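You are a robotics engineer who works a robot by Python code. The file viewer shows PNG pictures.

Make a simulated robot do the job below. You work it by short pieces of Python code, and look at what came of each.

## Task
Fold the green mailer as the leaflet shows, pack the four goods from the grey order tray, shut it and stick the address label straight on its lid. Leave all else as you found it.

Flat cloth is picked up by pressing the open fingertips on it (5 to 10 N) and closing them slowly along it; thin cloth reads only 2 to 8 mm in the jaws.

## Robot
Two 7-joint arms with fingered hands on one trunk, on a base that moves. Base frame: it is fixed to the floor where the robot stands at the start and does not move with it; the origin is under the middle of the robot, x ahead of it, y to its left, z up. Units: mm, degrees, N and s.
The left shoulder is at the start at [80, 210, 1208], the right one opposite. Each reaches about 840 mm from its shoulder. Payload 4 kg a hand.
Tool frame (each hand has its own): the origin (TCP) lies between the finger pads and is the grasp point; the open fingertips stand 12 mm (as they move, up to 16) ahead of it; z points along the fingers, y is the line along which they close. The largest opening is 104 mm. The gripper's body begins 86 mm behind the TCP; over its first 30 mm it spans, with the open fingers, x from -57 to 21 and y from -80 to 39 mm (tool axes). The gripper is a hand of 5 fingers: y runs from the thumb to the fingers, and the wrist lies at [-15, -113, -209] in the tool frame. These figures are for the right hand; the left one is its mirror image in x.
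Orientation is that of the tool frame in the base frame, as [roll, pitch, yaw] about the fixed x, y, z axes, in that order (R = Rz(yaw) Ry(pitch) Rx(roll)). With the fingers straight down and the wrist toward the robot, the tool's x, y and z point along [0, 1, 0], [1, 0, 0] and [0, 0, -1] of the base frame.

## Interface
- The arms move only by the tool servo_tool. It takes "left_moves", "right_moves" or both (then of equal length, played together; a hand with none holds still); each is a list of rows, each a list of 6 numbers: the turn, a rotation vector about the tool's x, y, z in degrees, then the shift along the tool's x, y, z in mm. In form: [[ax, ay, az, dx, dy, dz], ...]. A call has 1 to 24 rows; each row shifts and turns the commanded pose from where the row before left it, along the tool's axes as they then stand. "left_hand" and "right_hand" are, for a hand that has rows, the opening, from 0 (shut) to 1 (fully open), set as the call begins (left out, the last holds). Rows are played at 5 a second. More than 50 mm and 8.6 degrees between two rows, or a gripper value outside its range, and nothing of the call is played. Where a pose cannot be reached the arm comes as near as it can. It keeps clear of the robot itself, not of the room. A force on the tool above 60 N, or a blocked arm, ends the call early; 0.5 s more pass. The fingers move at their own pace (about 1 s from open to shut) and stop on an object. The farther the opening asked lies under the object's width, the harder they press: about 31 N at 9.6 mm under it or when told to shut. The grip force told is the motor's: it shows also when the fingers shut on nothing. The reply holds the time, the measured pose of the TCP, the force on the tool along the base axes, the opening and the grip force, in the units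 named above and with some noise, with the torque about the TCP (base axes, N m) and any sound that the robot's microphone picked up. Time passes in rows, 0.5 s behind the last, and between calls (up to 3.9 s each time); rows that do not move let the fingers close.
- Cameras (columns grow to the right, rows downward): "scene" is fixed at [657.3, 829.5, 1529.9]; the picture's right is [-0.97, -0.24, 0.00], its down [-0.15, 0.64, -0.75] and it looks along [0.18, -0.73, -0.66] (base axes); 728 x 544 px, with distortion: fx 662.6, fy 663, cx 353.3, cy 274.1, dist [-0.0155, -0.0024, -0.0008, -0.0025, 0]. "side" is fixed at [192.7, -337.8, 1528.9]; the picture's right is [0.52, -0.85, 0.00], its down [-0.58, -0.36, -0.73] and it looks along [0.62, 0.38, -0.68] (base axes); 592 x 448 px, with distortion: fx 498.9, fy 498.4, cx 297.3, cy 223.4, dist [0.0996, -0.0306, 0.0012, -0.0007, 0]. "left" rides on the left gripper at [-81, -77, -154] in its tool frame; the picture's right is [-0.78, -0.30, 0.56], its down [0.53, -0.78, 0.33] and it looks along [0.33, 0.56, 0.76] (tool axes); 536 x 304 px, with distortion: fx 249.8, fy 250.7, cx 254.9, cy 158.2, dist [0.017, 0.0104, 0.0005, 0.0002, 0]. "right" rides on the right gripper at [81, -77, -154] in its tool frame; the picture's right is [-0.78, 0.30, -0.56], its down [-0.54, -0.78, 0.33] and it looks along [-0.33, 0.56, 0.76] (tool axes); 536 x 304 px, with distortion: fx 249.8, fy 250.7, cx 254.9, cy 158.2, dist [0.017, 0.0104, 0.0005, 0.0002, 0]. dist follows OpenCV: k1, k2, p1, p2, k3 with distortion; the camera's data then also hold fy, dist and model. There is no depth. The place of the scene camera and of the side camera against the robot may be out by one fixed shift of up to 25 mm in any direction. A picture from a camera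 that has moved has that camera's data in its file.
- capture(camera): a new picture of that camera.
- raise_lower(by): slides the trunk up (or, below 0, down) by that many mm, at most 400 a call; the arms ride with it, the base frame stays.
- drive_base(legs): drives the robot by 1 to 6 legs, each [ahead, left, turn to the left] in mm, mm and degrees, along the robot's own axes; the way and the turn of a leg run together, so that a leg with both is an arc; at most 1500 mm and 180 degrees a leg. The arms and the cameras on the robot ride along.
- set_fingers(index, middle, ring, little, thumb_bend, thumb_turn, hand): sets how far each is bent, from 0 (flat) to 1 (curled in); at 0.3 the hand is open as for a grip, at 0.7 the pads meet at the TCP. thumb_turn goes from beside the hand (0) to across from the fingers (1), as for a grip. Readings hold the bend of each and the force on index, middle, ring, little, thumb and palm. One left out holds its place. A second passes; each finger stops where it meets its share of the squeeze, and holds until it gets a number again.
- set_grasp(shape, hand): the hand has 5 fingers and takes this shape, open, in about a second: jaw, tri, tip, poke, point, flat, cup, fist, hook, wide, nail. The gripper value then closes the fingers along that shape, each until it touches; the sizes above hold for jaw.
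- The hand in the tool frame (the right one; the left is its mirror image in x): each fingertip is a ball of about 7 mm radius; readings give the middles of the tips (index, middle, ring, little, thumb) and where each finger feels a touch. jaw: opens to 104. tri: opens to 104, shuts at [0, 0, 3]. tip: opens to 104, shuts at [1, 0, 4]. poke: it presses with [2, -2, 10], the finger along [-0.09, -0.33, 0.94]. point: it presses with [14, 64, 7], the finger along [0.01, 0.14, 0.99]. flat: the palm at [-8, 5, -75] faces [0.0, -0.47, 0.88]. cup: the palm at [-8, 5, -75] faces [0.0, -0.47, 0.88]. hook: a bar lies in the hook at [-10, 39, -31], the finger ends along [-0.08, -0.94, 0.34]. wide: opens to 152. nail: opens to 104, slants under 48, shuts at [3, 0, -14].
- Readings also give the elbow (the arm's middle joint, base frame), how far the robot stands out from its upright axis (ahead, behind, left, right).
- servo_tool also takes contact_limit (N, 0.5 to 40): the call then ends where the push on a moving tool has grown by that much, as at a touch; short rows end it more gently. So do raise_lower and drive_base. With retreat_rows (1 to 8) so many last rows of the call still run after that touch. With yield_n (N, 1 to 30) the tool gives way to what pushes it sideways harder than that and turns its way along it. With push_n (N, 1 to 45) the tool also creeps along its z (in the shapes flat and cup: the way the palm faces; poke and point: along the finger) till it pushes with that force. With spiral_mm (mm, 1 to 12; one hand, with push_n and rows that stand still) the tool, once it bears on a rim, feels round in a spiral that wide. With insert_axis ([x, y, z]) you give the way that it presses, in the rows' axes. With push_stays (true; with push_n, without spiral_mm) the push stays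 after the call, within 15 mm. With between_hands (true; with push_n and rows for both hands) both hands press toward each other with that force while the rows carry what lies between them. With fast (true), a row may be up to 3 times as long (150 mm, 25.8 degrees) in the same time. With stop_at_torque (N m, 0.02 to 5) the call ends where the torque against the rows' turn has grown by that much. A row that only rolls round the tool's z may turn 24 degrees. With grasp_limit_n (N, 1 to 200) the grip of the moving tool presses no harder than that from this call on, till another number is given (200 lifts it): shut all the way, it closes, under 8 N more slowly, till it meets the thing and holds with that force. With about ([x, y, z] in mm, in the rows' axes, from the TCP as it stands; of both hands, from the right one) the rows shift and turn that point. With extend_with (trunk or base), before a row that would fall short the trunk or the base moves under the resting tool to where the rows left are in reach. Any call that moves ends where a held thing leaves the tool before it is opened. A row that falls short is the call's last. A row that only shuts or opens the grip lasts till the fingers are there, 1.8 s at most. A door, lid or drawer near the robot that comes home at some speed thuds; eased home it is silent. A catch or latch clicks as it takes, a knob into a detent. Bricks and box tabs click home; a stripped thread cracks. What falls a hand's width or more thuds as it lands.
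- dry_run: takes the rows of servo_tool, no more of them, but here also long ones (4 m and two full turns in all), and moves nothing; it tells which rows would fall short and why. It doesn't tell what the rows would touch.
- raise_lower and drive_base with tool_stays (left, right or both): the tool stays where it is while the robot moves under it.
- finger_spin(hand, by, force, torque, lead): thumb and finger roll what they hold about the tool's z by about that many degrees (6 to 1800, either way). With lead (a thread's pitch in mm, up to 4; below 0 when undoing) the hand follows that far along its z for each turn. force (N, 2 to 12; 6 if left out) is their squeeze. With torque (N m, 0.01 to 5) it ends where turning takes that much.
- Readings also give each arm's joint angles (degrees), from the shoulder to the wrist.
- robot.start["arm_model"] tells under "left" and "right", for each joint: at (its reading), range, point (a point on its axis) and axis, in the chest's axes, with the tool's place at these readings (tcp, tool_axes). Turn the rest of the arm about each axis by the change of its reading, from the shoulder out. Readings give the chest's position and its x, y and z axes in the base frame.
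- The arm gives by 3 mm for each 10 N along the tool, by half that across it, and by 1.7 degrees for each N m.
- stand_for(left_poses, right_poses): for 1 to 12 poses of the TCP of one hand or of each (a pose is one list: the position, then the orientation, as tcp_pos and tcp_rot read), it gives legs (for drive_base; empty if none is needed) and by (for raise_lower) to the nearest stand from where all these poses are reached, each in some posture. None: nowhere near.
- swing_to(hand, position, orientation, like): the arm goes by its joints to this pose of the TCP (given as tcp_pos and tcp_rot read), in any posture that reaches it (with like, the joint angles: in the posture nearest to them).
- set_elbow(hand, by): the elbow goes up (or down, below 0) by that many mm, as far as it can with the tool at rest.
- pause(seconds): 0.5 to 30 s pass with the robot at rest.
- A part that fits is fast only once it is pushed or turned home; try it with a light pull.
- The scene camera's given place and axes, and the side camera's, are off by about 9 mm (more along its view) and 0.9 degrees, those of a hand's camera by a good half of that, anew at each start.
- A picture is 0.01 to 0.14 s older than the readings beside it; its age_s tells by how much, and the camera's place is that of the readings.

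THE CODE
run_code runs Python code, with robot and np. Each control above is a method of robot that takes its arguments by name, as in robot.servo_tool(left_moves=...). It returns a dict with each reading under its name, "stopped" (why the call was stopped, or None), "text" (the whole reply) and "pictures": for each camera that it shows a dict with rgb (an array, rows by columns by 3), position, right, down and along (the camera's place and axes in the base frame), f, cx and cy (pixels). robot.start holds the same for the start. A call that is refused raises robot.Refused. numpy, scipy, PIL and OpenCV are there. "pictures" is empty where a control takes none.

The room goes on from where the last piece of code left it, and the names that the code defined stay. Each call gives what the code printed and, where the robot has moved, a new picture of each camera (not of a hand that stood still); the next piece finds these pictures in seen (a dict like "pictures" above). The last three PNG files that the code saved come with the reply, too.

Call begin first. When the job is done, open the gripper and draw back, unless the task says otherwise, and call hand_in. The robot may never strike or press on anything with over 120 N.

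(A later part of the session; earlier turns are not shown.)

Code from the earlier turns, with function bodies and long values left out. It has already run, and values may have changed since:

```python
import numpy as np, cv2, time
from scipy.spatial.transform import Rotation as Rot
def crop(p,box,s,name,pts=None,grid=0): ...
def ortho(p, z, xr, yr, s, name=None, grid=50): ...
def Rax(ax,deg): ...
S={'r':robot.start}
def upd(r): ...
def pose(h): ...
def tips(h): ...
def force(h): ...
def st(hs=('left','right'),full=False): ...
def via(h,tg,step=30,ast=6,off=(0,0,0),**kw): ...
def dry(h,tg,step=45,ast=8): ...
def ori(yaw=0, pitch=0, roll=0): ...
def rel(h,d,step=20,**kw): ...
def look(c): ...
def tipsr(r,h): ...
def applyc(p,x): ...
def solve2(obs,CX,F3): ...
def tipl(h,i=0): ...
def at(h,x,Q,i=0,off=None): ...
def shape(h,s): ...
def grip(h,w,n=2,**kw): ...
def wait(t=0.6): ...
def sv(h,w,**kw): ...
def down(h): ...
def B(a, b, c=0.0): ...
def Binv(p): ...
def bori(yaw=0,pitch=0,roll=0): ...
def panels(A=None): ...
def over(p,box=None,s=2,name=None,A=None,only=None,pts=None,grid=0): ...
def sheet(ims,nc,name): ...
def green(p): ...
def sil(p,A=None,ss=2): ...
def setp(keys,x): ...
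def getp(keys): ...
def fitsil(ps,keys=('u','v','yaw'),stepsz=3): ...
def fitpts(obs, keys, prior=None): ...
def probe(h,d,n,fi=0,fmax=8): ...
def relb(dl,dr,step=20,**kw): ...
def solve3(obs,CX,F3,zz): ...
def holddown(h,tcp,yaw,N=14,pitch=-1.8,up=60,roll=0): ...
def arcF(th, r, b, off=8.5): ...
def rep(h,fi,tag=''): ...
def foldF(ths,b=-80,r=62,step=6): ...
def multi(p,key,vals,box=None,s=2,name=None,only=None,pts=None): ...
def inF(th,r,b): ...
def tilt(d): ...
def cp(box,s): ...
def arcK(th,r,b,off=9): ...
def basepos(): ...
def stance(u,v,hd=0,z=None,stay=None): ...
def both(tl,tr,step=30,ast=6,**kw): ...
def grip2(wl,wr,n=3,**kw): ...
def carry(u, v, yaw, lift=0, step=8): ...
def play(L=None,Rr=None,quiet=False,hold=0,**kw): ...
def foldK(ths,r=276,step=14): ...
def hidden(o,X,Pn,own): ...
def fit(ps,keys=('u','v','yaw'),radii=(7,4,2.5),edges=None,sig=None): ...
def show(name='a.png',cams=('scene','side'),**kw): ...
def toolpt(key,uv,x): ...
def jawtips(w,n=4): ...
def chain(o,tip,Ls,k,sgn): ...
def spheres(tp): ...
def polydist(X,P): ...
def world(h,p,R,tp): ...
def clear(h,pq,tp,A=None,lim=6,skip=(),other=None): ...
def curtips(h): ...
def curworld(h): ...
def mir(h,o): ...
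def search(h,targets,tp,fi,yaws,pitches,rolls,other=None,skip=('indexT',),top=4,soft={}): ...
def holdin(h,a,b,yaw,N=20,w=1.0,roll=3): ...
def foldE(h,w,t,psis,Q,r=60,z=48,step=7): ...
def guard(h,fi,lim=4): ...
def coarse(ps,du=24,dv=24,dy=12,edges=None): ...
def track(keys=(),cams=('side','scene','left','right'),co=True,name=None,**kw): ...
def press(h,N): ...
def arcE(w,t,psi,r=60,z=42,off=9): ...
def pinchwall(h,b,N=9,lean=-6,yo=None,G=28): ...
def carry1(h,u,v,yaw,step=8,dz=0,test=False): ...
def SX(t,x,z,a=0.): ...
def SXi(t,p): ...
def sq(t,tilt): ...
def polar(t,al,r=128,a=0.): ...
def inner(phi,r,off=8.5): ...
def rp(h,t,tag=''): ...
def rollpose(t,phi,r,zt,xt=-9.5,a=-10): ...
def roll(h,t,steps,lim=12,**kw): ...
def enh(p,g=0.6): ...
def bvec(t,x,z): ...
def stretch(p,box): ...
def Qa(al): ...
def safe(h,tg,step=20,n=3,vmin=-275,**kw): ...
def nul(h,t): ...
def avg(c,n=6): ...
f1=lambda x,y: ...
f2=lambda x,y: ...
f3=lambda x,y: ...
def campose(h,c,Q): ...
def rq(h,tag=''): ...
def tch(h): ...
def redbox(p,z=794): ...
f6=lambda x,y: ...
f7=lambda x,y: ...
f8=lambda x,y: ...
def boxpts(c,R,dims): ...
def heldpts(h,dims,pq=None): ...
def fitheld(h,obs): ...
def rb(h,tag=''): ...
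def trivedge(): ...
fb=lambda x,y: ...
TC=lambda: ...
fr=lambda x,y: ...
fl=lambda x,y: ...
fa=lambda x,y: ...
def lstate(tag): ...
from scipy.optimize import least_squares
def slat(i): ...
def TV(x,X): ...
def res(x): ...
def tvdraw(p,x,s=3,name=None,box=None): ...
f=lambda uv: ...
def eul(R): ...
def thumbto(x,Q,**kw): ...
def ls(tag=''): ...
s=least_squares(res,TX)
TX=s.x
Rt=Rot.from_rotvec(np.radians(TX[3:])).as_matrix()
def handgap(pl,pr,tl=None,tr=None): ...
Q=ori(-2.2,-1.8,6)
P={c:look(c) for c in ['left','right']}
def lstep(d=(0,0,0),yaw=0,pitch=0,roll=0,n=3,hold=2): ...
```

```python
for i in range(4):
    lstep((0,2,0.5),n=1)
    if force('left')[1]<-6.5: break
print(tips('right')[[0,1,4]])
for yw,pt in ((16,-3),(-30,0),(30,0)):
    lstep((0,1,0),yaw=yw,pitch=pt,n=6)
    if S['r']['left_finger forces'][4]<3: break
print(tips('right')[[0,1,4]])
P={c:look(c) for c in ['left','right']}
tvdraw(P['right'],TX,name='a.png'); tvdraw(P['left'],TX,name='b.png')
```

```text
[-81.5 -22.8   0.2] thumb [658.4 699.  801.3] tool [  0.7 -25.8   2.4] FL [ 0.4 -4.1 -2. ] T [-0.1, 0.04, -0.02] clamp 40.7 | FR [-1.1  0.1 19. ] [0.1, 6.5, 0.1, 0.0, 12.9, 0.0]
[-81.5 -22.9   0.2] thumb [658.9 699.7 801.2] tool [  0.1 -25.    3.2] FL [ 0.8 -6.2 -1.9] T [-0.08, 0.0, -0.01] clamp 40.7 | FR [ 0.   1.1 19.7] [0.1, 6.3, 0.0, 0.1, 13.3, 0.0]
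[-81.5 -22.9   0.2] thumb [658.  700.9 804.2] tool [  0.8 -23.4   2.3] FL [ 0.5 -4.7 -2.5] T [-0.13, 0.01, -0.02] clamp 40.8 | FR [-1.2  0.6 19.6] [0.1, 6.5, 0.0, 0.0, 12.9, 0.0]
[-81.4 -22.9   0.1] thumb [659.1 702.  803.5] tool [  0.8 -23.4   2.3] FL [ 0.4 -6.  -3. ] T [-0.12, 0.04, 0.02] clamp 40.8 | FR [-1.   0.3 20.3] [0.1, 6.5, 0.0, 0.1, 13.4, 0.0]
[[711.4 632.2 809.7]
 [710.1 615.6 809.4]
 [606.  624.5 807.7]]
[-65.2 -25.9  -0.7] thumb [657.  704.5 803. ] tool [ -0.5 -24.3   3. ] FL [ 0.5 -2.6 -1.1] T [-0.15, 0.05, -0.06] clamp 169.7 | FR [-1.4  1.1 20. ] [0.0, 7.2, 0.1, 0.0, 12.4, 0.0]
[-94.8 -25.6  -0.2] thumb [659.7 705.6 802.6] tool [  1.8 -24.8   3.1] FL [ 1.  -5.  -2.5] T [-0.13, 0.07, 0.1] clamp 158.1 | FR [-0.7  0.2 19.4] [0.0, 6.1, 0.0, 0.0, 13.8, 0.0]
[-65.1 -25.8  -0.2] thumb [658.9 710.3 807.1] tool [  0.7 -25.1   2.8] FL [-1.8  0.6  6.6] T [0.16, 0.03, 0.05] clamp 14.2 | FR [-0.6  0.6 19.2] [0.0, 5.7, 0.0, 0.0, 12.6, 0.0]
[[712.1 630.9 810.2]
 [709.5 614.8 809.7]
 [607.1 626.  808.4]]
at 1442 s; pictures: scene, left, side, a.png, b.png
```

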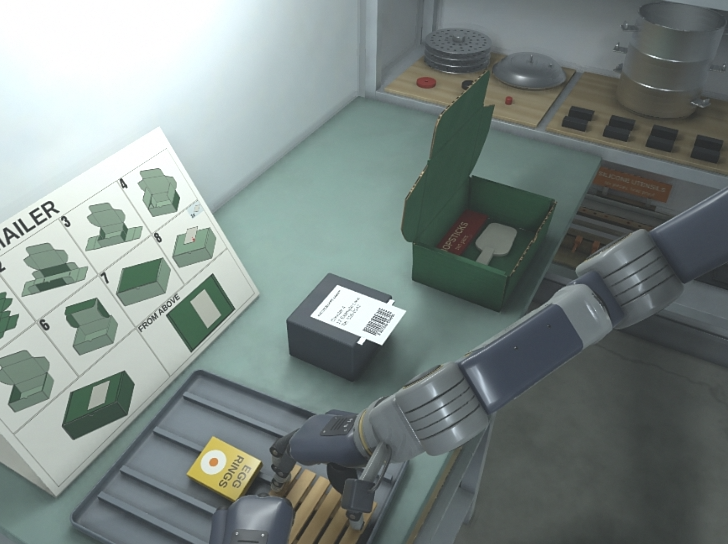

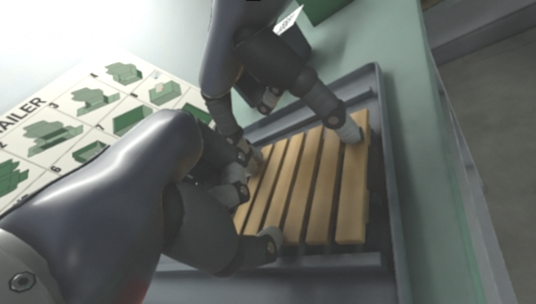

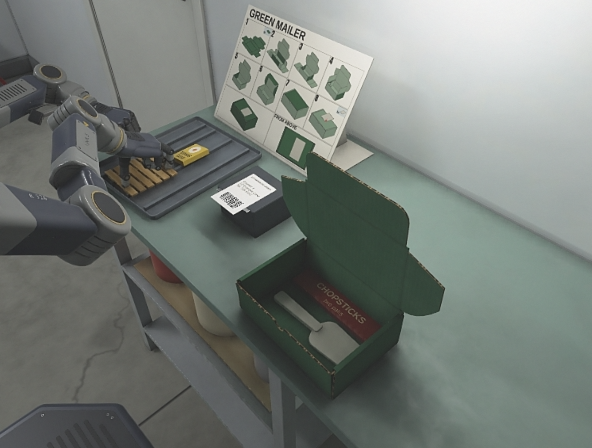

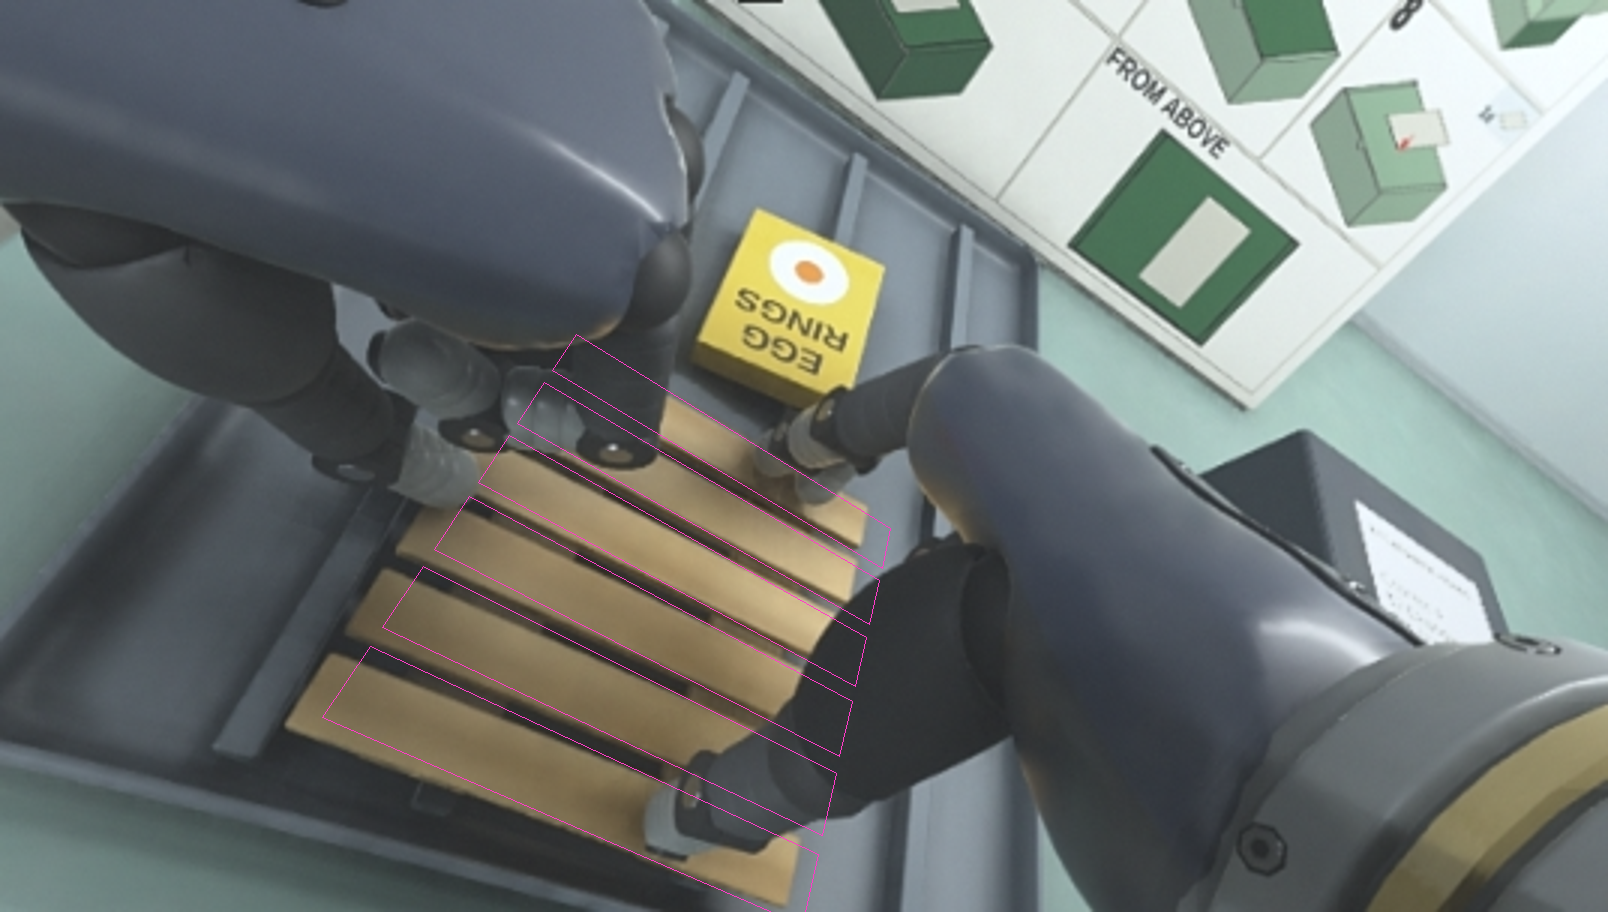

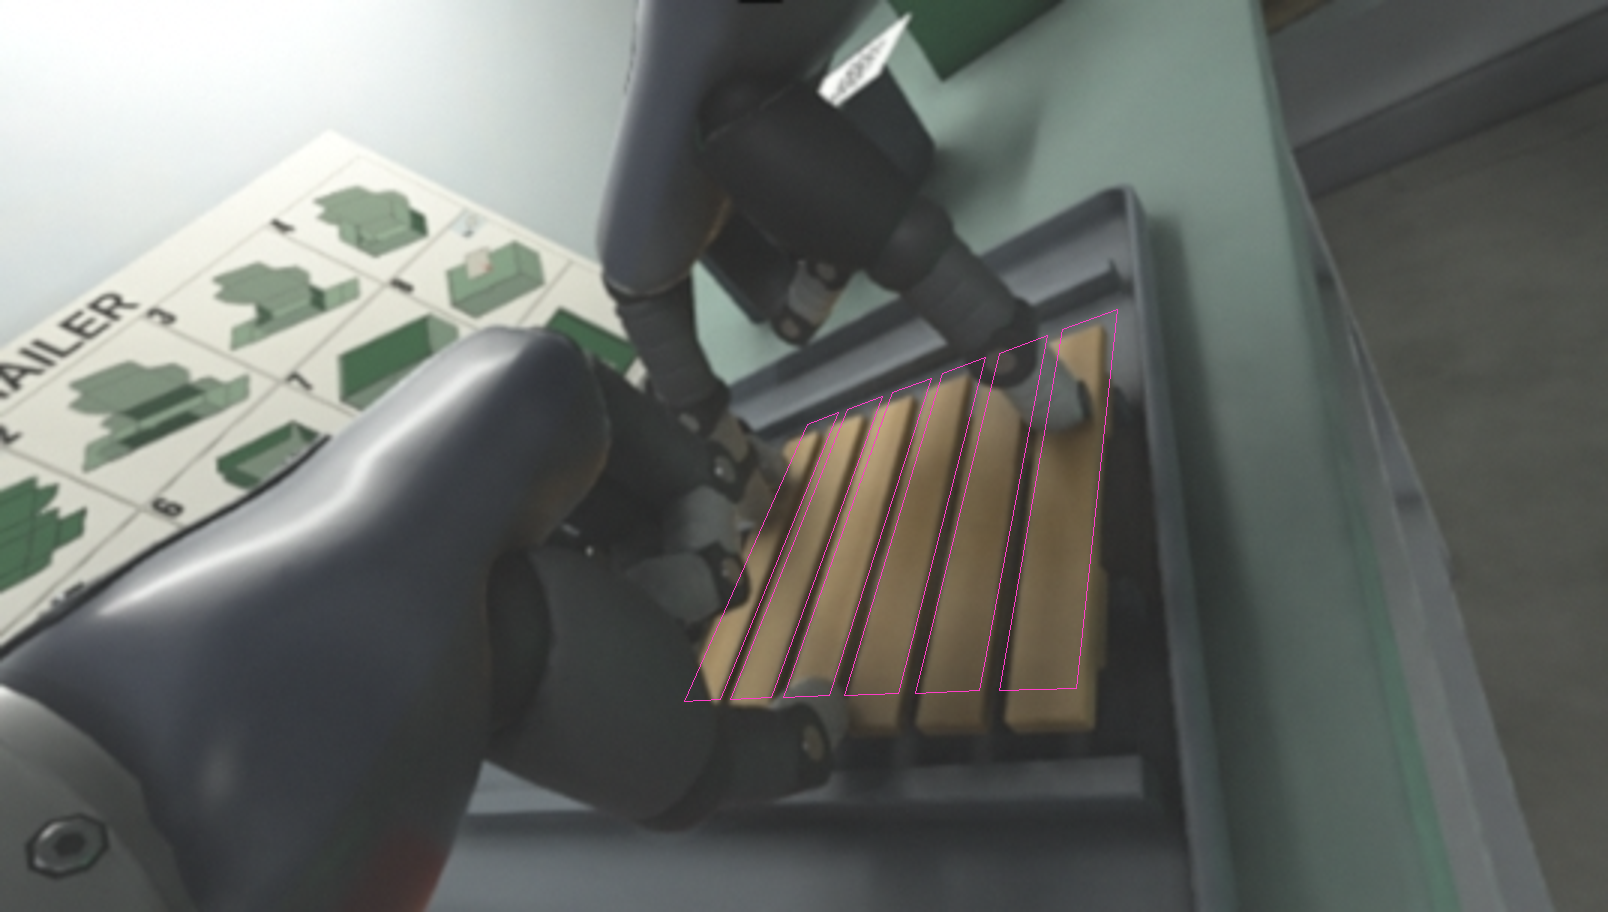

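```python
for i in range(4):
    lstep((0,1.5,3),n=1)
    if force('left')[2]<-6: break
if S['r']['left_finger forces'][4]<1:
    rel('left',(0,10,40),step=10); ls('left up')
    rel('right',(0,0,12),step=4); rel('right',(0,-5,35),step=12); ls('right up')
```

```text
[-65.3 -25.4  -0.1] thumb [658.4 709.9 808.7] tool [  1.  -25.5   2.3] FL [-0.  -0.6  2.3] T [0.05, 0.0, 0.01] clamp 3.7 | FR [ 0.5  1.2 19.6] [0.0, 6.0, 0.0, 0.1, 12.8, 0.1]
[-65.2 -25.4  -0.1] thumb [658.3 712.8 808.3] tool [  1.7 -29.    2.6] FL [1.5 0.1 0.8] T [0.01, -0.02, 0.03] clamp 0.0 | FR [ 0.   0.2 19.1] [0.0, 6.5, 0.0, 0.0, 12.5, 0.0]
[-65.2 -25.4  -0.1] thumb [658.4 715.7 810.8] tool [  1.7 -29.    2.6] FL [ 0.5 -0.2 -0.6] T [0.01, 0.0, 0.0] clamp 0.0 | FR [-0.7  0.7 19.5] [0.0, 6.6, 0.1, 0.1, 12.6, 0.0]
[-65.2 -25.4  -0.1] thumb [659.  716.6 815. ] tool [  1.7 -29.    2.6] FL [-0.1 -0.2  0.5] T [-0.02, 0.0, -0.03] clamp 0.0 | FR [ 0.4  1.3 18.1] [0.0, 7.4, 0.1, 0.1, 11.7, 0.0]
left up thumb [660.4 727.2 854.5] tool [  1.7 -29.    2.6] FL [0.2 0.1 0.9] T [-0.01, -0.02, 0.02] clamp 0.0 | FR [-0.6  1.6 19.6] [0.1, 6.3, 0.0, 0.0, 12.6, 0.1]
stopped: stopped in row 3 (right hand): the held thing left the tool; the commanded pose is now the measured one
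right up thumb [659.7 727.7 854.1] tool [  1.7 -29.    2.6] FL [-0.7  0.5  0. ] T [-0.01, 0.0, -0.01] clamp 0.0 | FR [-0.1 -0.3 -0.1] [0.1, 0.0, 0.0, 0.1, 0.1, 0.1]
at 1451 s; pictures: scene, right, left, side
```

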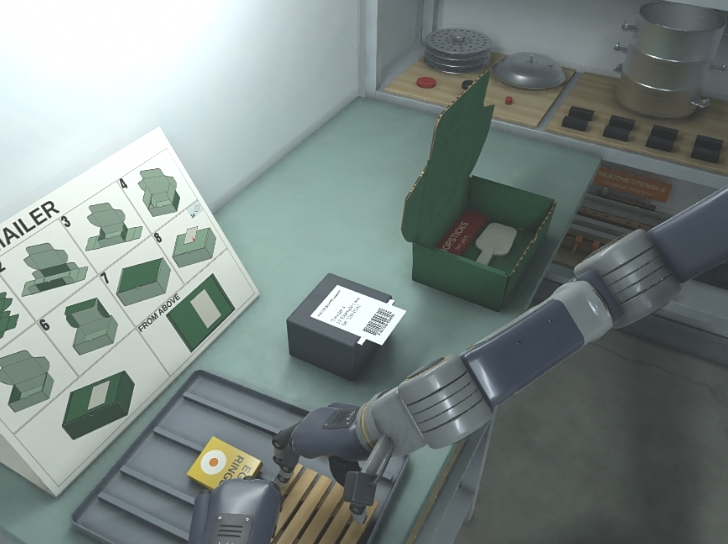

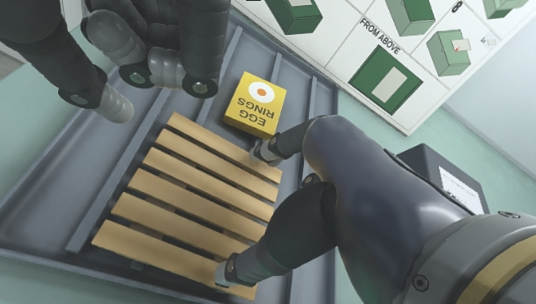

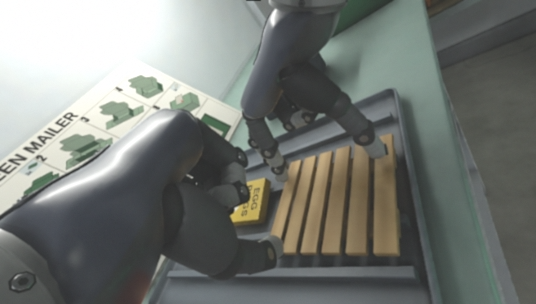

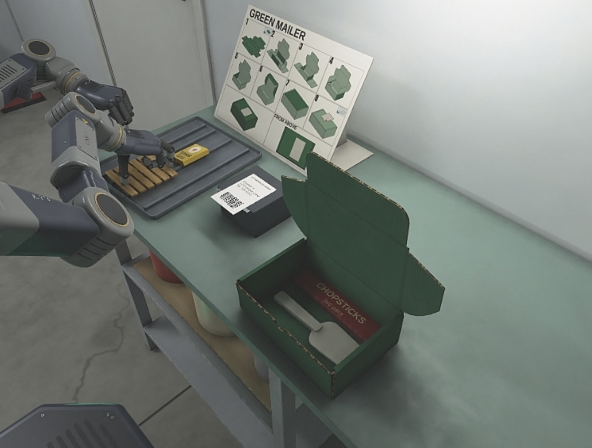

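```python
st()
rel('right',(0,-10,40),step=12)
via('right',[((660,480,900),ori(0,0,0))],step=25)
via('left',[((620,740,930),ori(-20,-5,0))],step=25)
shape('left','wide'); st(); print(np.array(S['r']['left_fingertips']))
P={c:avg(c,3) for c in ['scene','side','left','right']}
ims=[ortho(P[c],793.5,(560,940),(470,830),2.5) for c in ['scene','left','right','side']]
sheet(ims,2,'a.png')
```

```text
STOPPED: stopped in row 3 (right hand): the held thing left the tool; the commanded pose is now the measured one
L p [668.7 704.3 868.9] rot [ -0.2 -25.4 -65.1] F [-0.7  0.5  0. ] w 45.7 ff [0.1, 0.0, 0.1, 0.0, 0.0, 0.0]
R p [658.2 620.8 820.3] rot [ 6.1 -1.8 -2.3] F [-0.1 -0.3 -0.1] w 93.5 ff [0.1, 0.0, 0.0, 0.1, 0.1, 0.1]
L p [619.7 740.5 932. ] rot [  0.1  -5.  -20.1] F [-0.4  0.7 -0.2] w 139.8 ff [0.0, 0.0, 0.0, 0.0, 0.1, 0.0]
R p [660.1 479.  900.8] rot [ 0.  -0.1  0.2] F [1.  1.2 0.5] w 93.5 ff [0.0, 0.0, 0.0, 0.2, 0.0, 0.0]
[[ -5.7  73.1  -8. ]
 [ 11.2  75.5  -7.5]
 [ 26.6  76.1 -10.6]
 [ 45.4  72.  -29.8]
 [ -1.6 -75.9  -8.3]]
at 1457 s; pictures: scene, right, left, side, a.png
```

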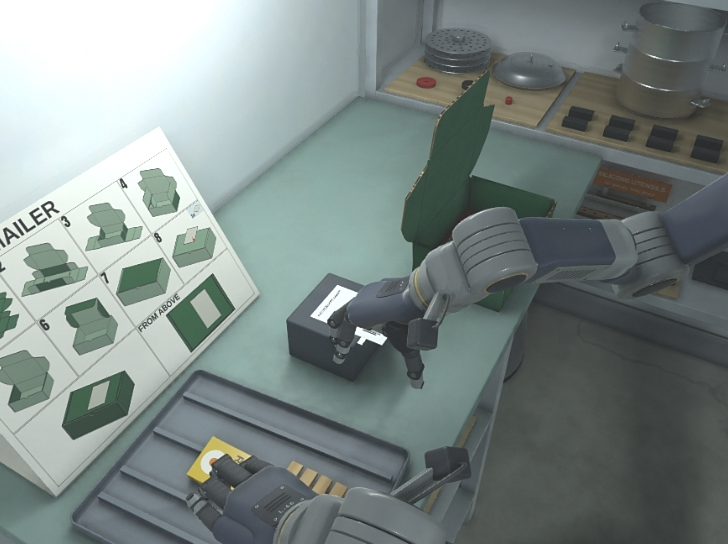

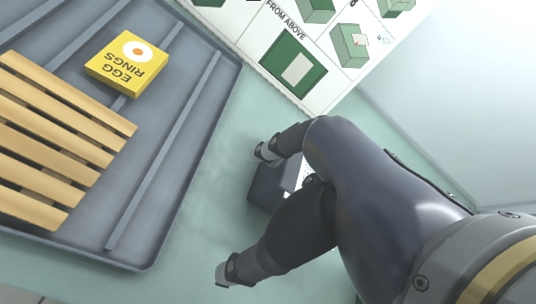

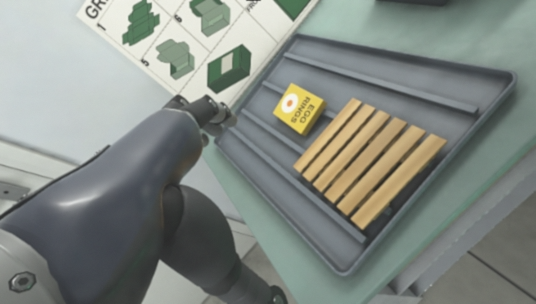

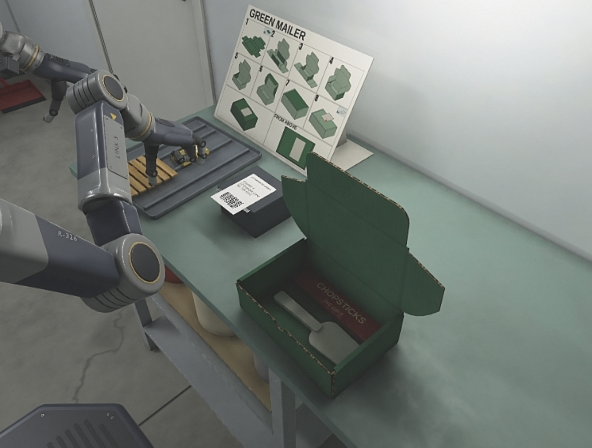

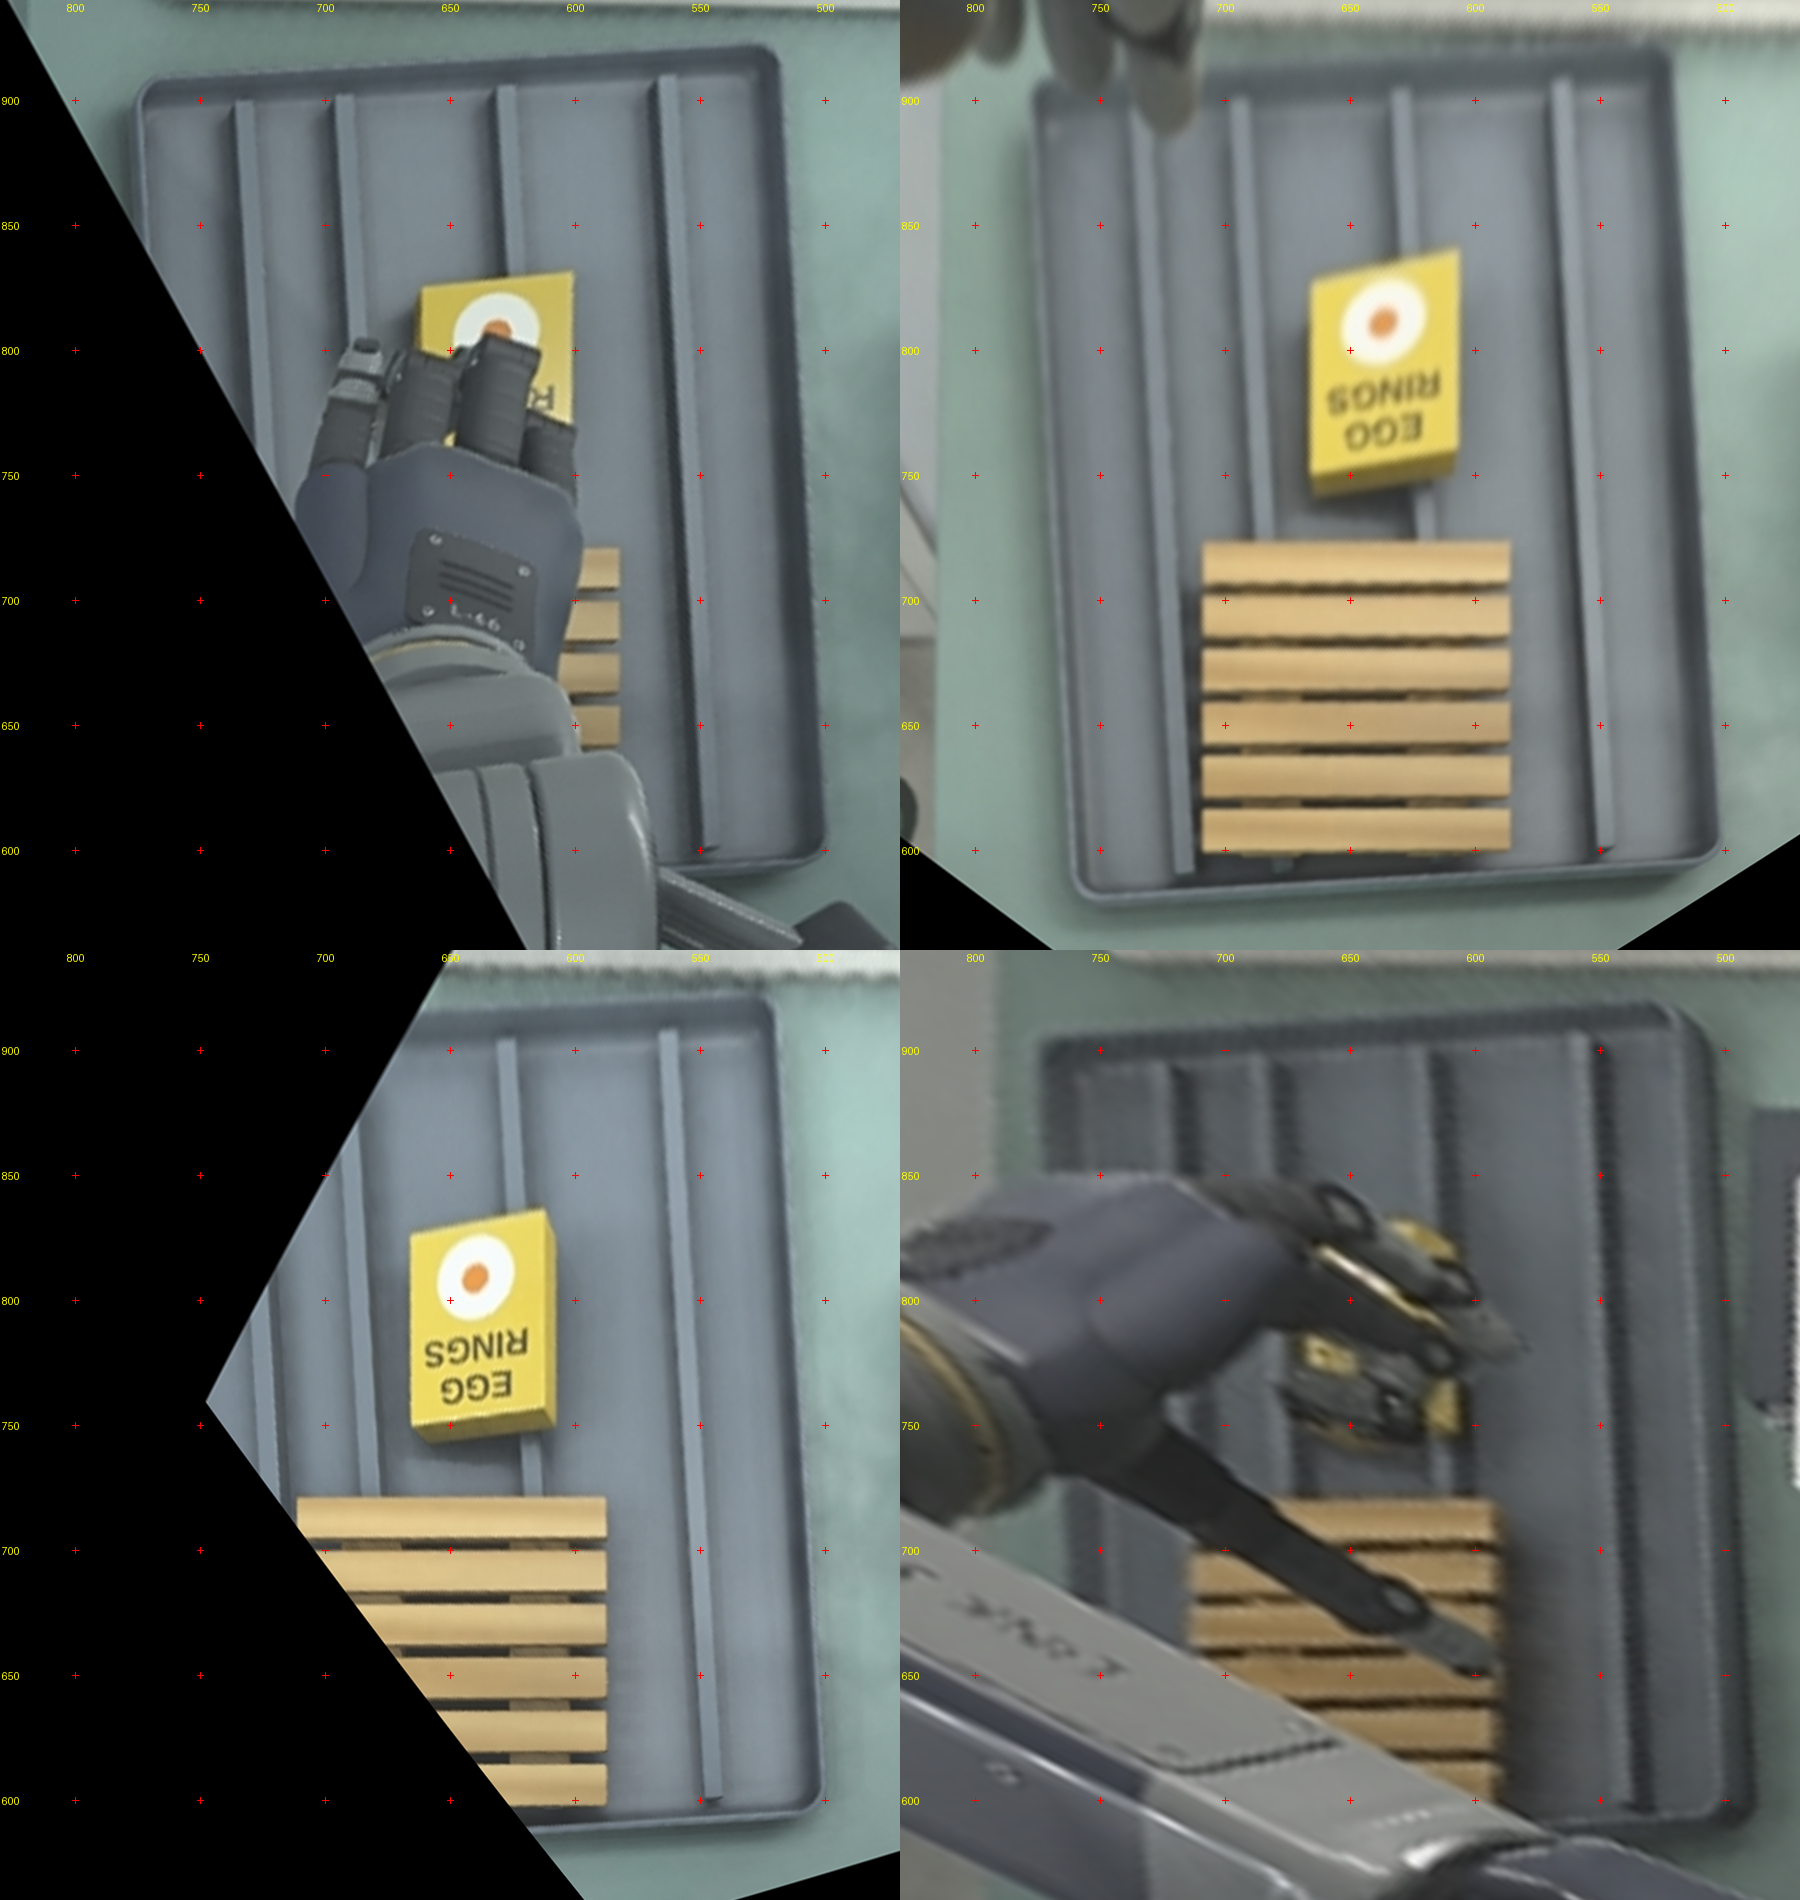

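```python
grip('right',1.0,3); print(np.array(S['r']['right_fingertips']))
Q=ori(0.3,-0.8,-3)
print(dry('right',[((745,494,900),Q),((745,494,795),Q),((742,534,795),ori(-3,-0.8,-3))]))
print(clear('right',(np.array([745,492,795.]),Q),curtips('right'),lim=25))
via('right',[((745,492,900),Q),((745,492,815),Q)],step=20,hold=1)
via('right',[((745,492,794.5),Q)],step=5,hold=1,contact_limit=4)
print(tips('right'),force('right'))
```

```text
[[  8.1  55.6   4.5]
 [ -9.   58.1   3.8]
 [-25.4  -8.  -55. ]
 [-35.9  -8.8 -62.2]
 [  0.1 -59.2   2.5]]
every row is in reach
right fingertips at the last pose, as now bent (base frame): [[909.0, 315.0, 791.0], [907.0, 298.0, 792.0], [840.0, 306.0, 850.0], [835.0, 296.0, 858.0], [798.0, 343.0, 791.0]]
{'little-printer': 18, 'palm-printer': 23, 'index-table': 11, 'indexT-table': 6, 'middle-table': 13, 'middleT-table': 7, 'thumb-table': 13, 'thumbT-table': 6}
[[799.6 502.1 792.1]
 [800.1 484.2 792.4]
 [733.2 470.7 851. ]
 [732.3 460.6 858.7]
 [682.8 492.8 791.4]] [ 0.6 -0.2  0.8]
at 1467 s; pictures: scene, right, left, side
```

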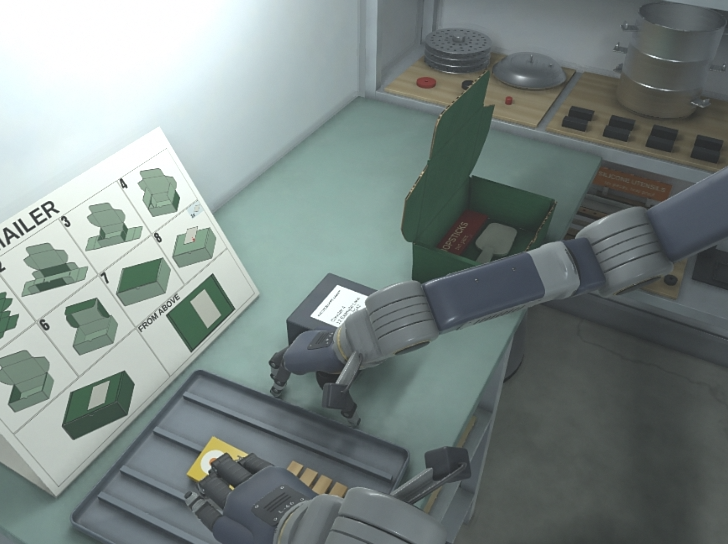

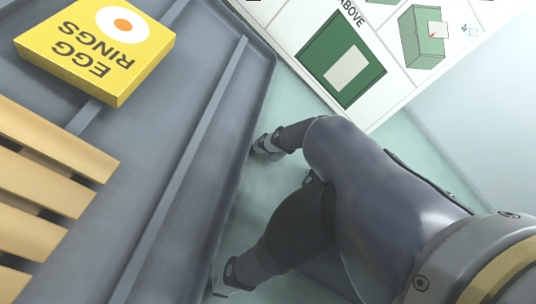

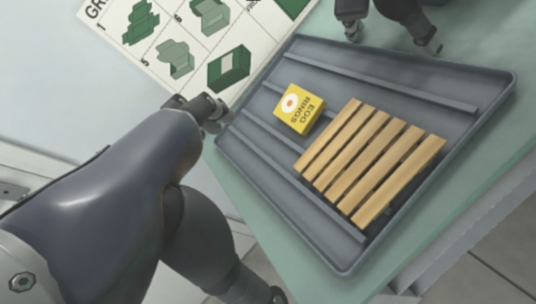

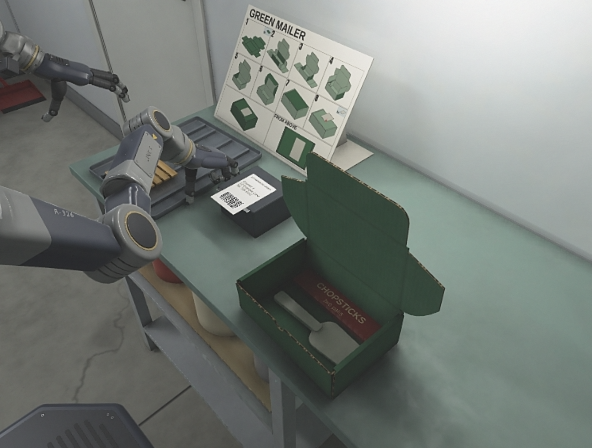

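```python
via('right',[((745,497,793),Q)],step=3,hold=1); print(tips('right')[[0,4]],force('right'),S['r']['right_finger forces'])
via('right',[((744,510,793),ori(-2,-0.8,-3))],step=3,hold=1); print(tips('right')[[0,4]],force('right'),S['r']['right_finger forces'])
if np.linalg.norm(force('right'))<9:
    via('right',[((743,527,793),ori(-4.2,-0.8,-3))],step=3,hold=1); print(tips('right')[[0,4]],force('right'),S['r']['right_finger forces'])
P={c:avg(c,3) for c in ['scene','left']}
ims=[ortho(P[c],793.5,(560,940),(470,830),2.5) for c in ['scene','left']]
sheet(ims,2,'a.png')
```

```text
[[804.9 504.9 789.9]
 [688.1 495.7 789.5]] [-0.  -0.7 -0.2] [0.2, 0.0, 0.0, 0.0, 0.0, 0.1]
[[802.1 518.3 791.4]
 [683.9 514.2 792.9]] [-0.3 -1.  -0.4] [0.1, 0.0, 0.0, 0.1, 1.2, 0.1]
[[800.3 530.7 789.5]
 [683.9 529.9 789.5]] [ 0.1 -1.5  0.2] [0.0, 0.0, 0.0, 0.0, 1.3, 0.1]
at 1473 s; pictures: scene, right, side, a.png
```

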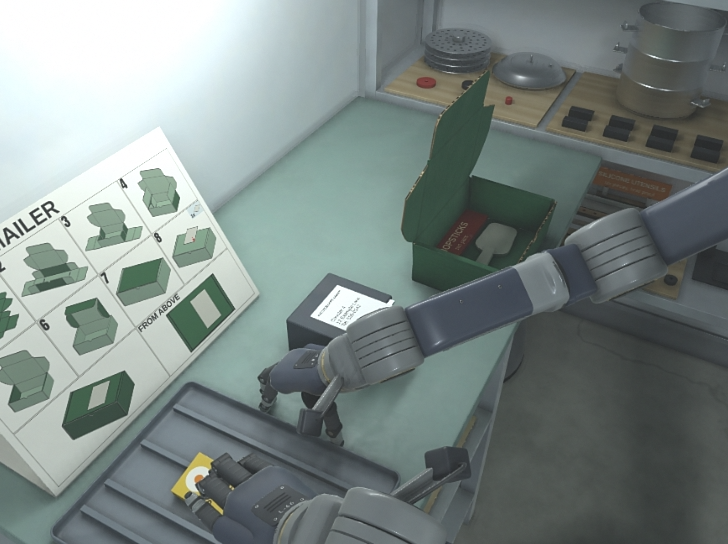

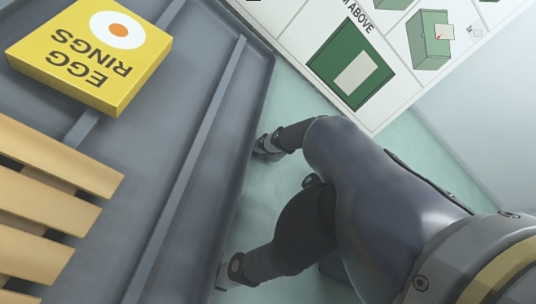

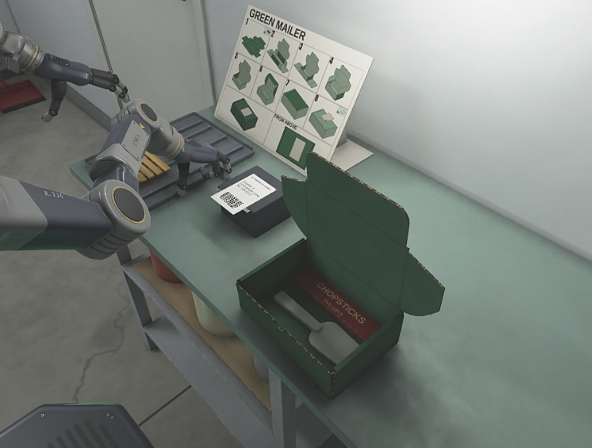

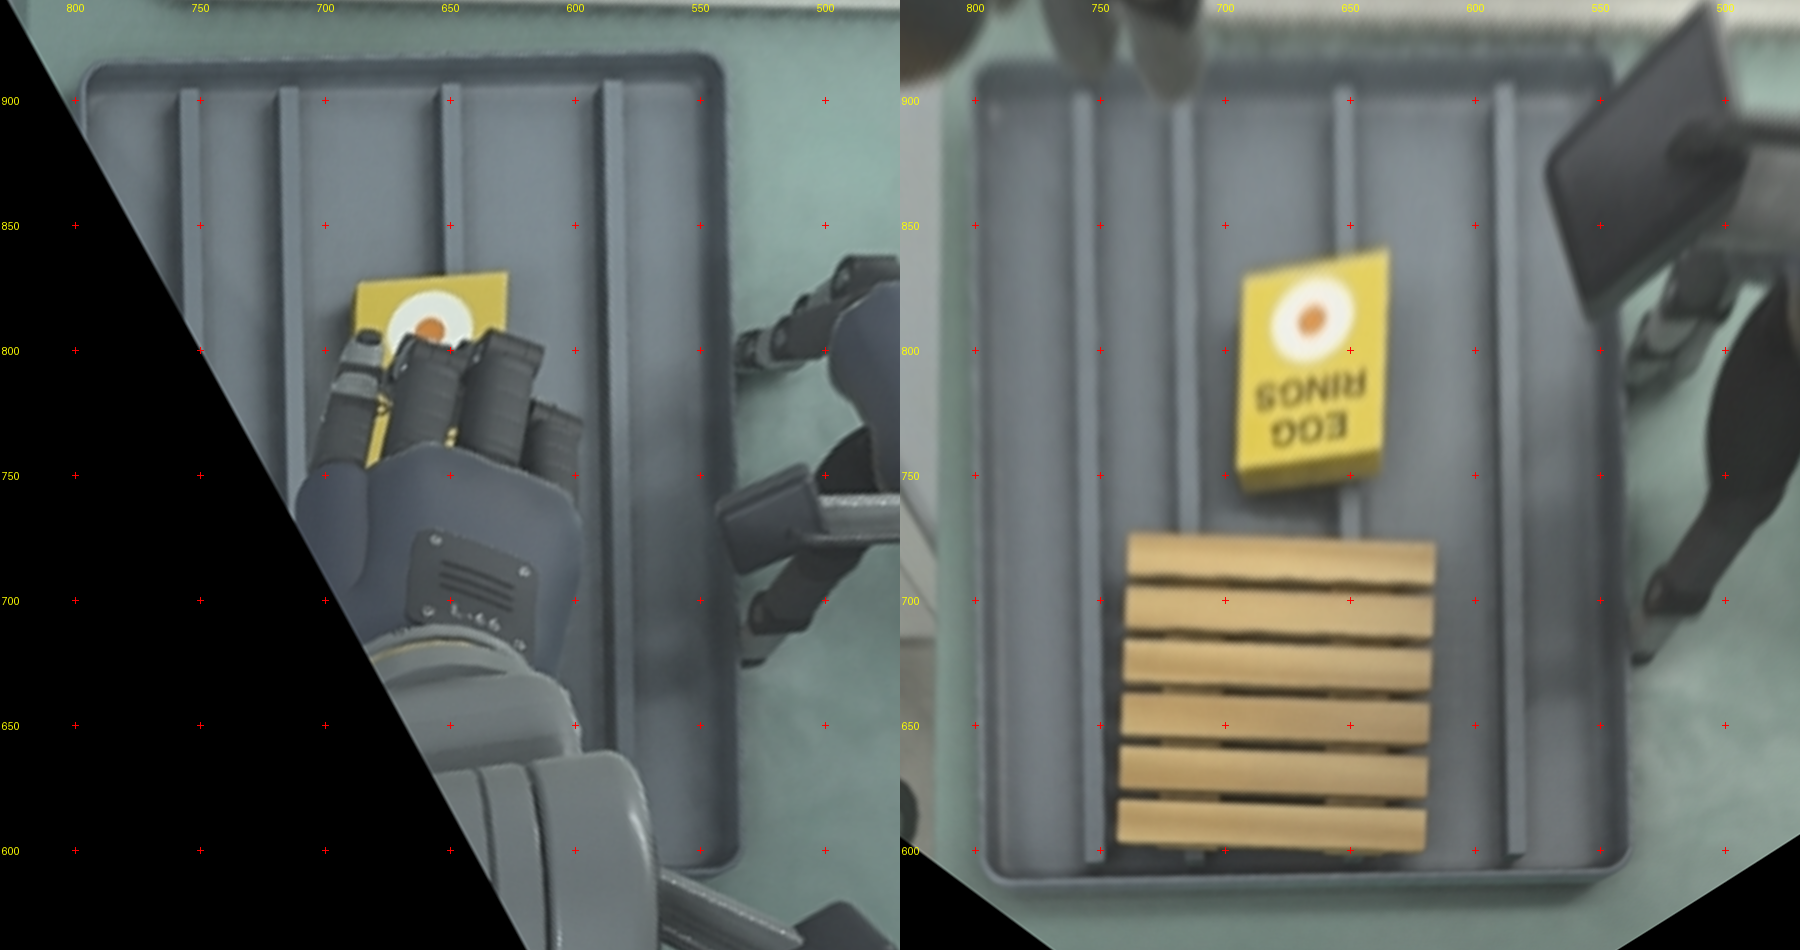

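```python
via('right',[((743,529.5,793),ori(-5.5,-0.8,-3))],step=1.5,hold=1); print(tips('right')[[0,4]],force('right'),S['r']['right_finger forces'])
rel('right',(0,-8,0),step=4)
via('right',[((735,520,880),ori(0,0,0))],step=20)
P={c:avg(c,3) for c in ['scene','left','right']}
p0=dict(P['scene']); p0['rgb']=robot.start['pictures']['scene']['rgb']
ims=[ortho(p,793.5,(560,940),(470,830),2.5) for p in [p0,P['scene']]]
sheet(ims,2,'a.png')
crop(P['right'],(0,0,300,304),5,'b.png',grid=10); crop(P['left'],(200,20,536,304),5,'c.png',grid=10)
```

```text
[[799.8 532.1 789.2]
 [683.6 534.2 792.5]] [-0.7 -0.2 -0.3] [0.0, 0.0, 0.0, 0.0, 0.1, 0.0]
at 1477 s; pictures: scene, right, side, a.png, b.png, c.png
```

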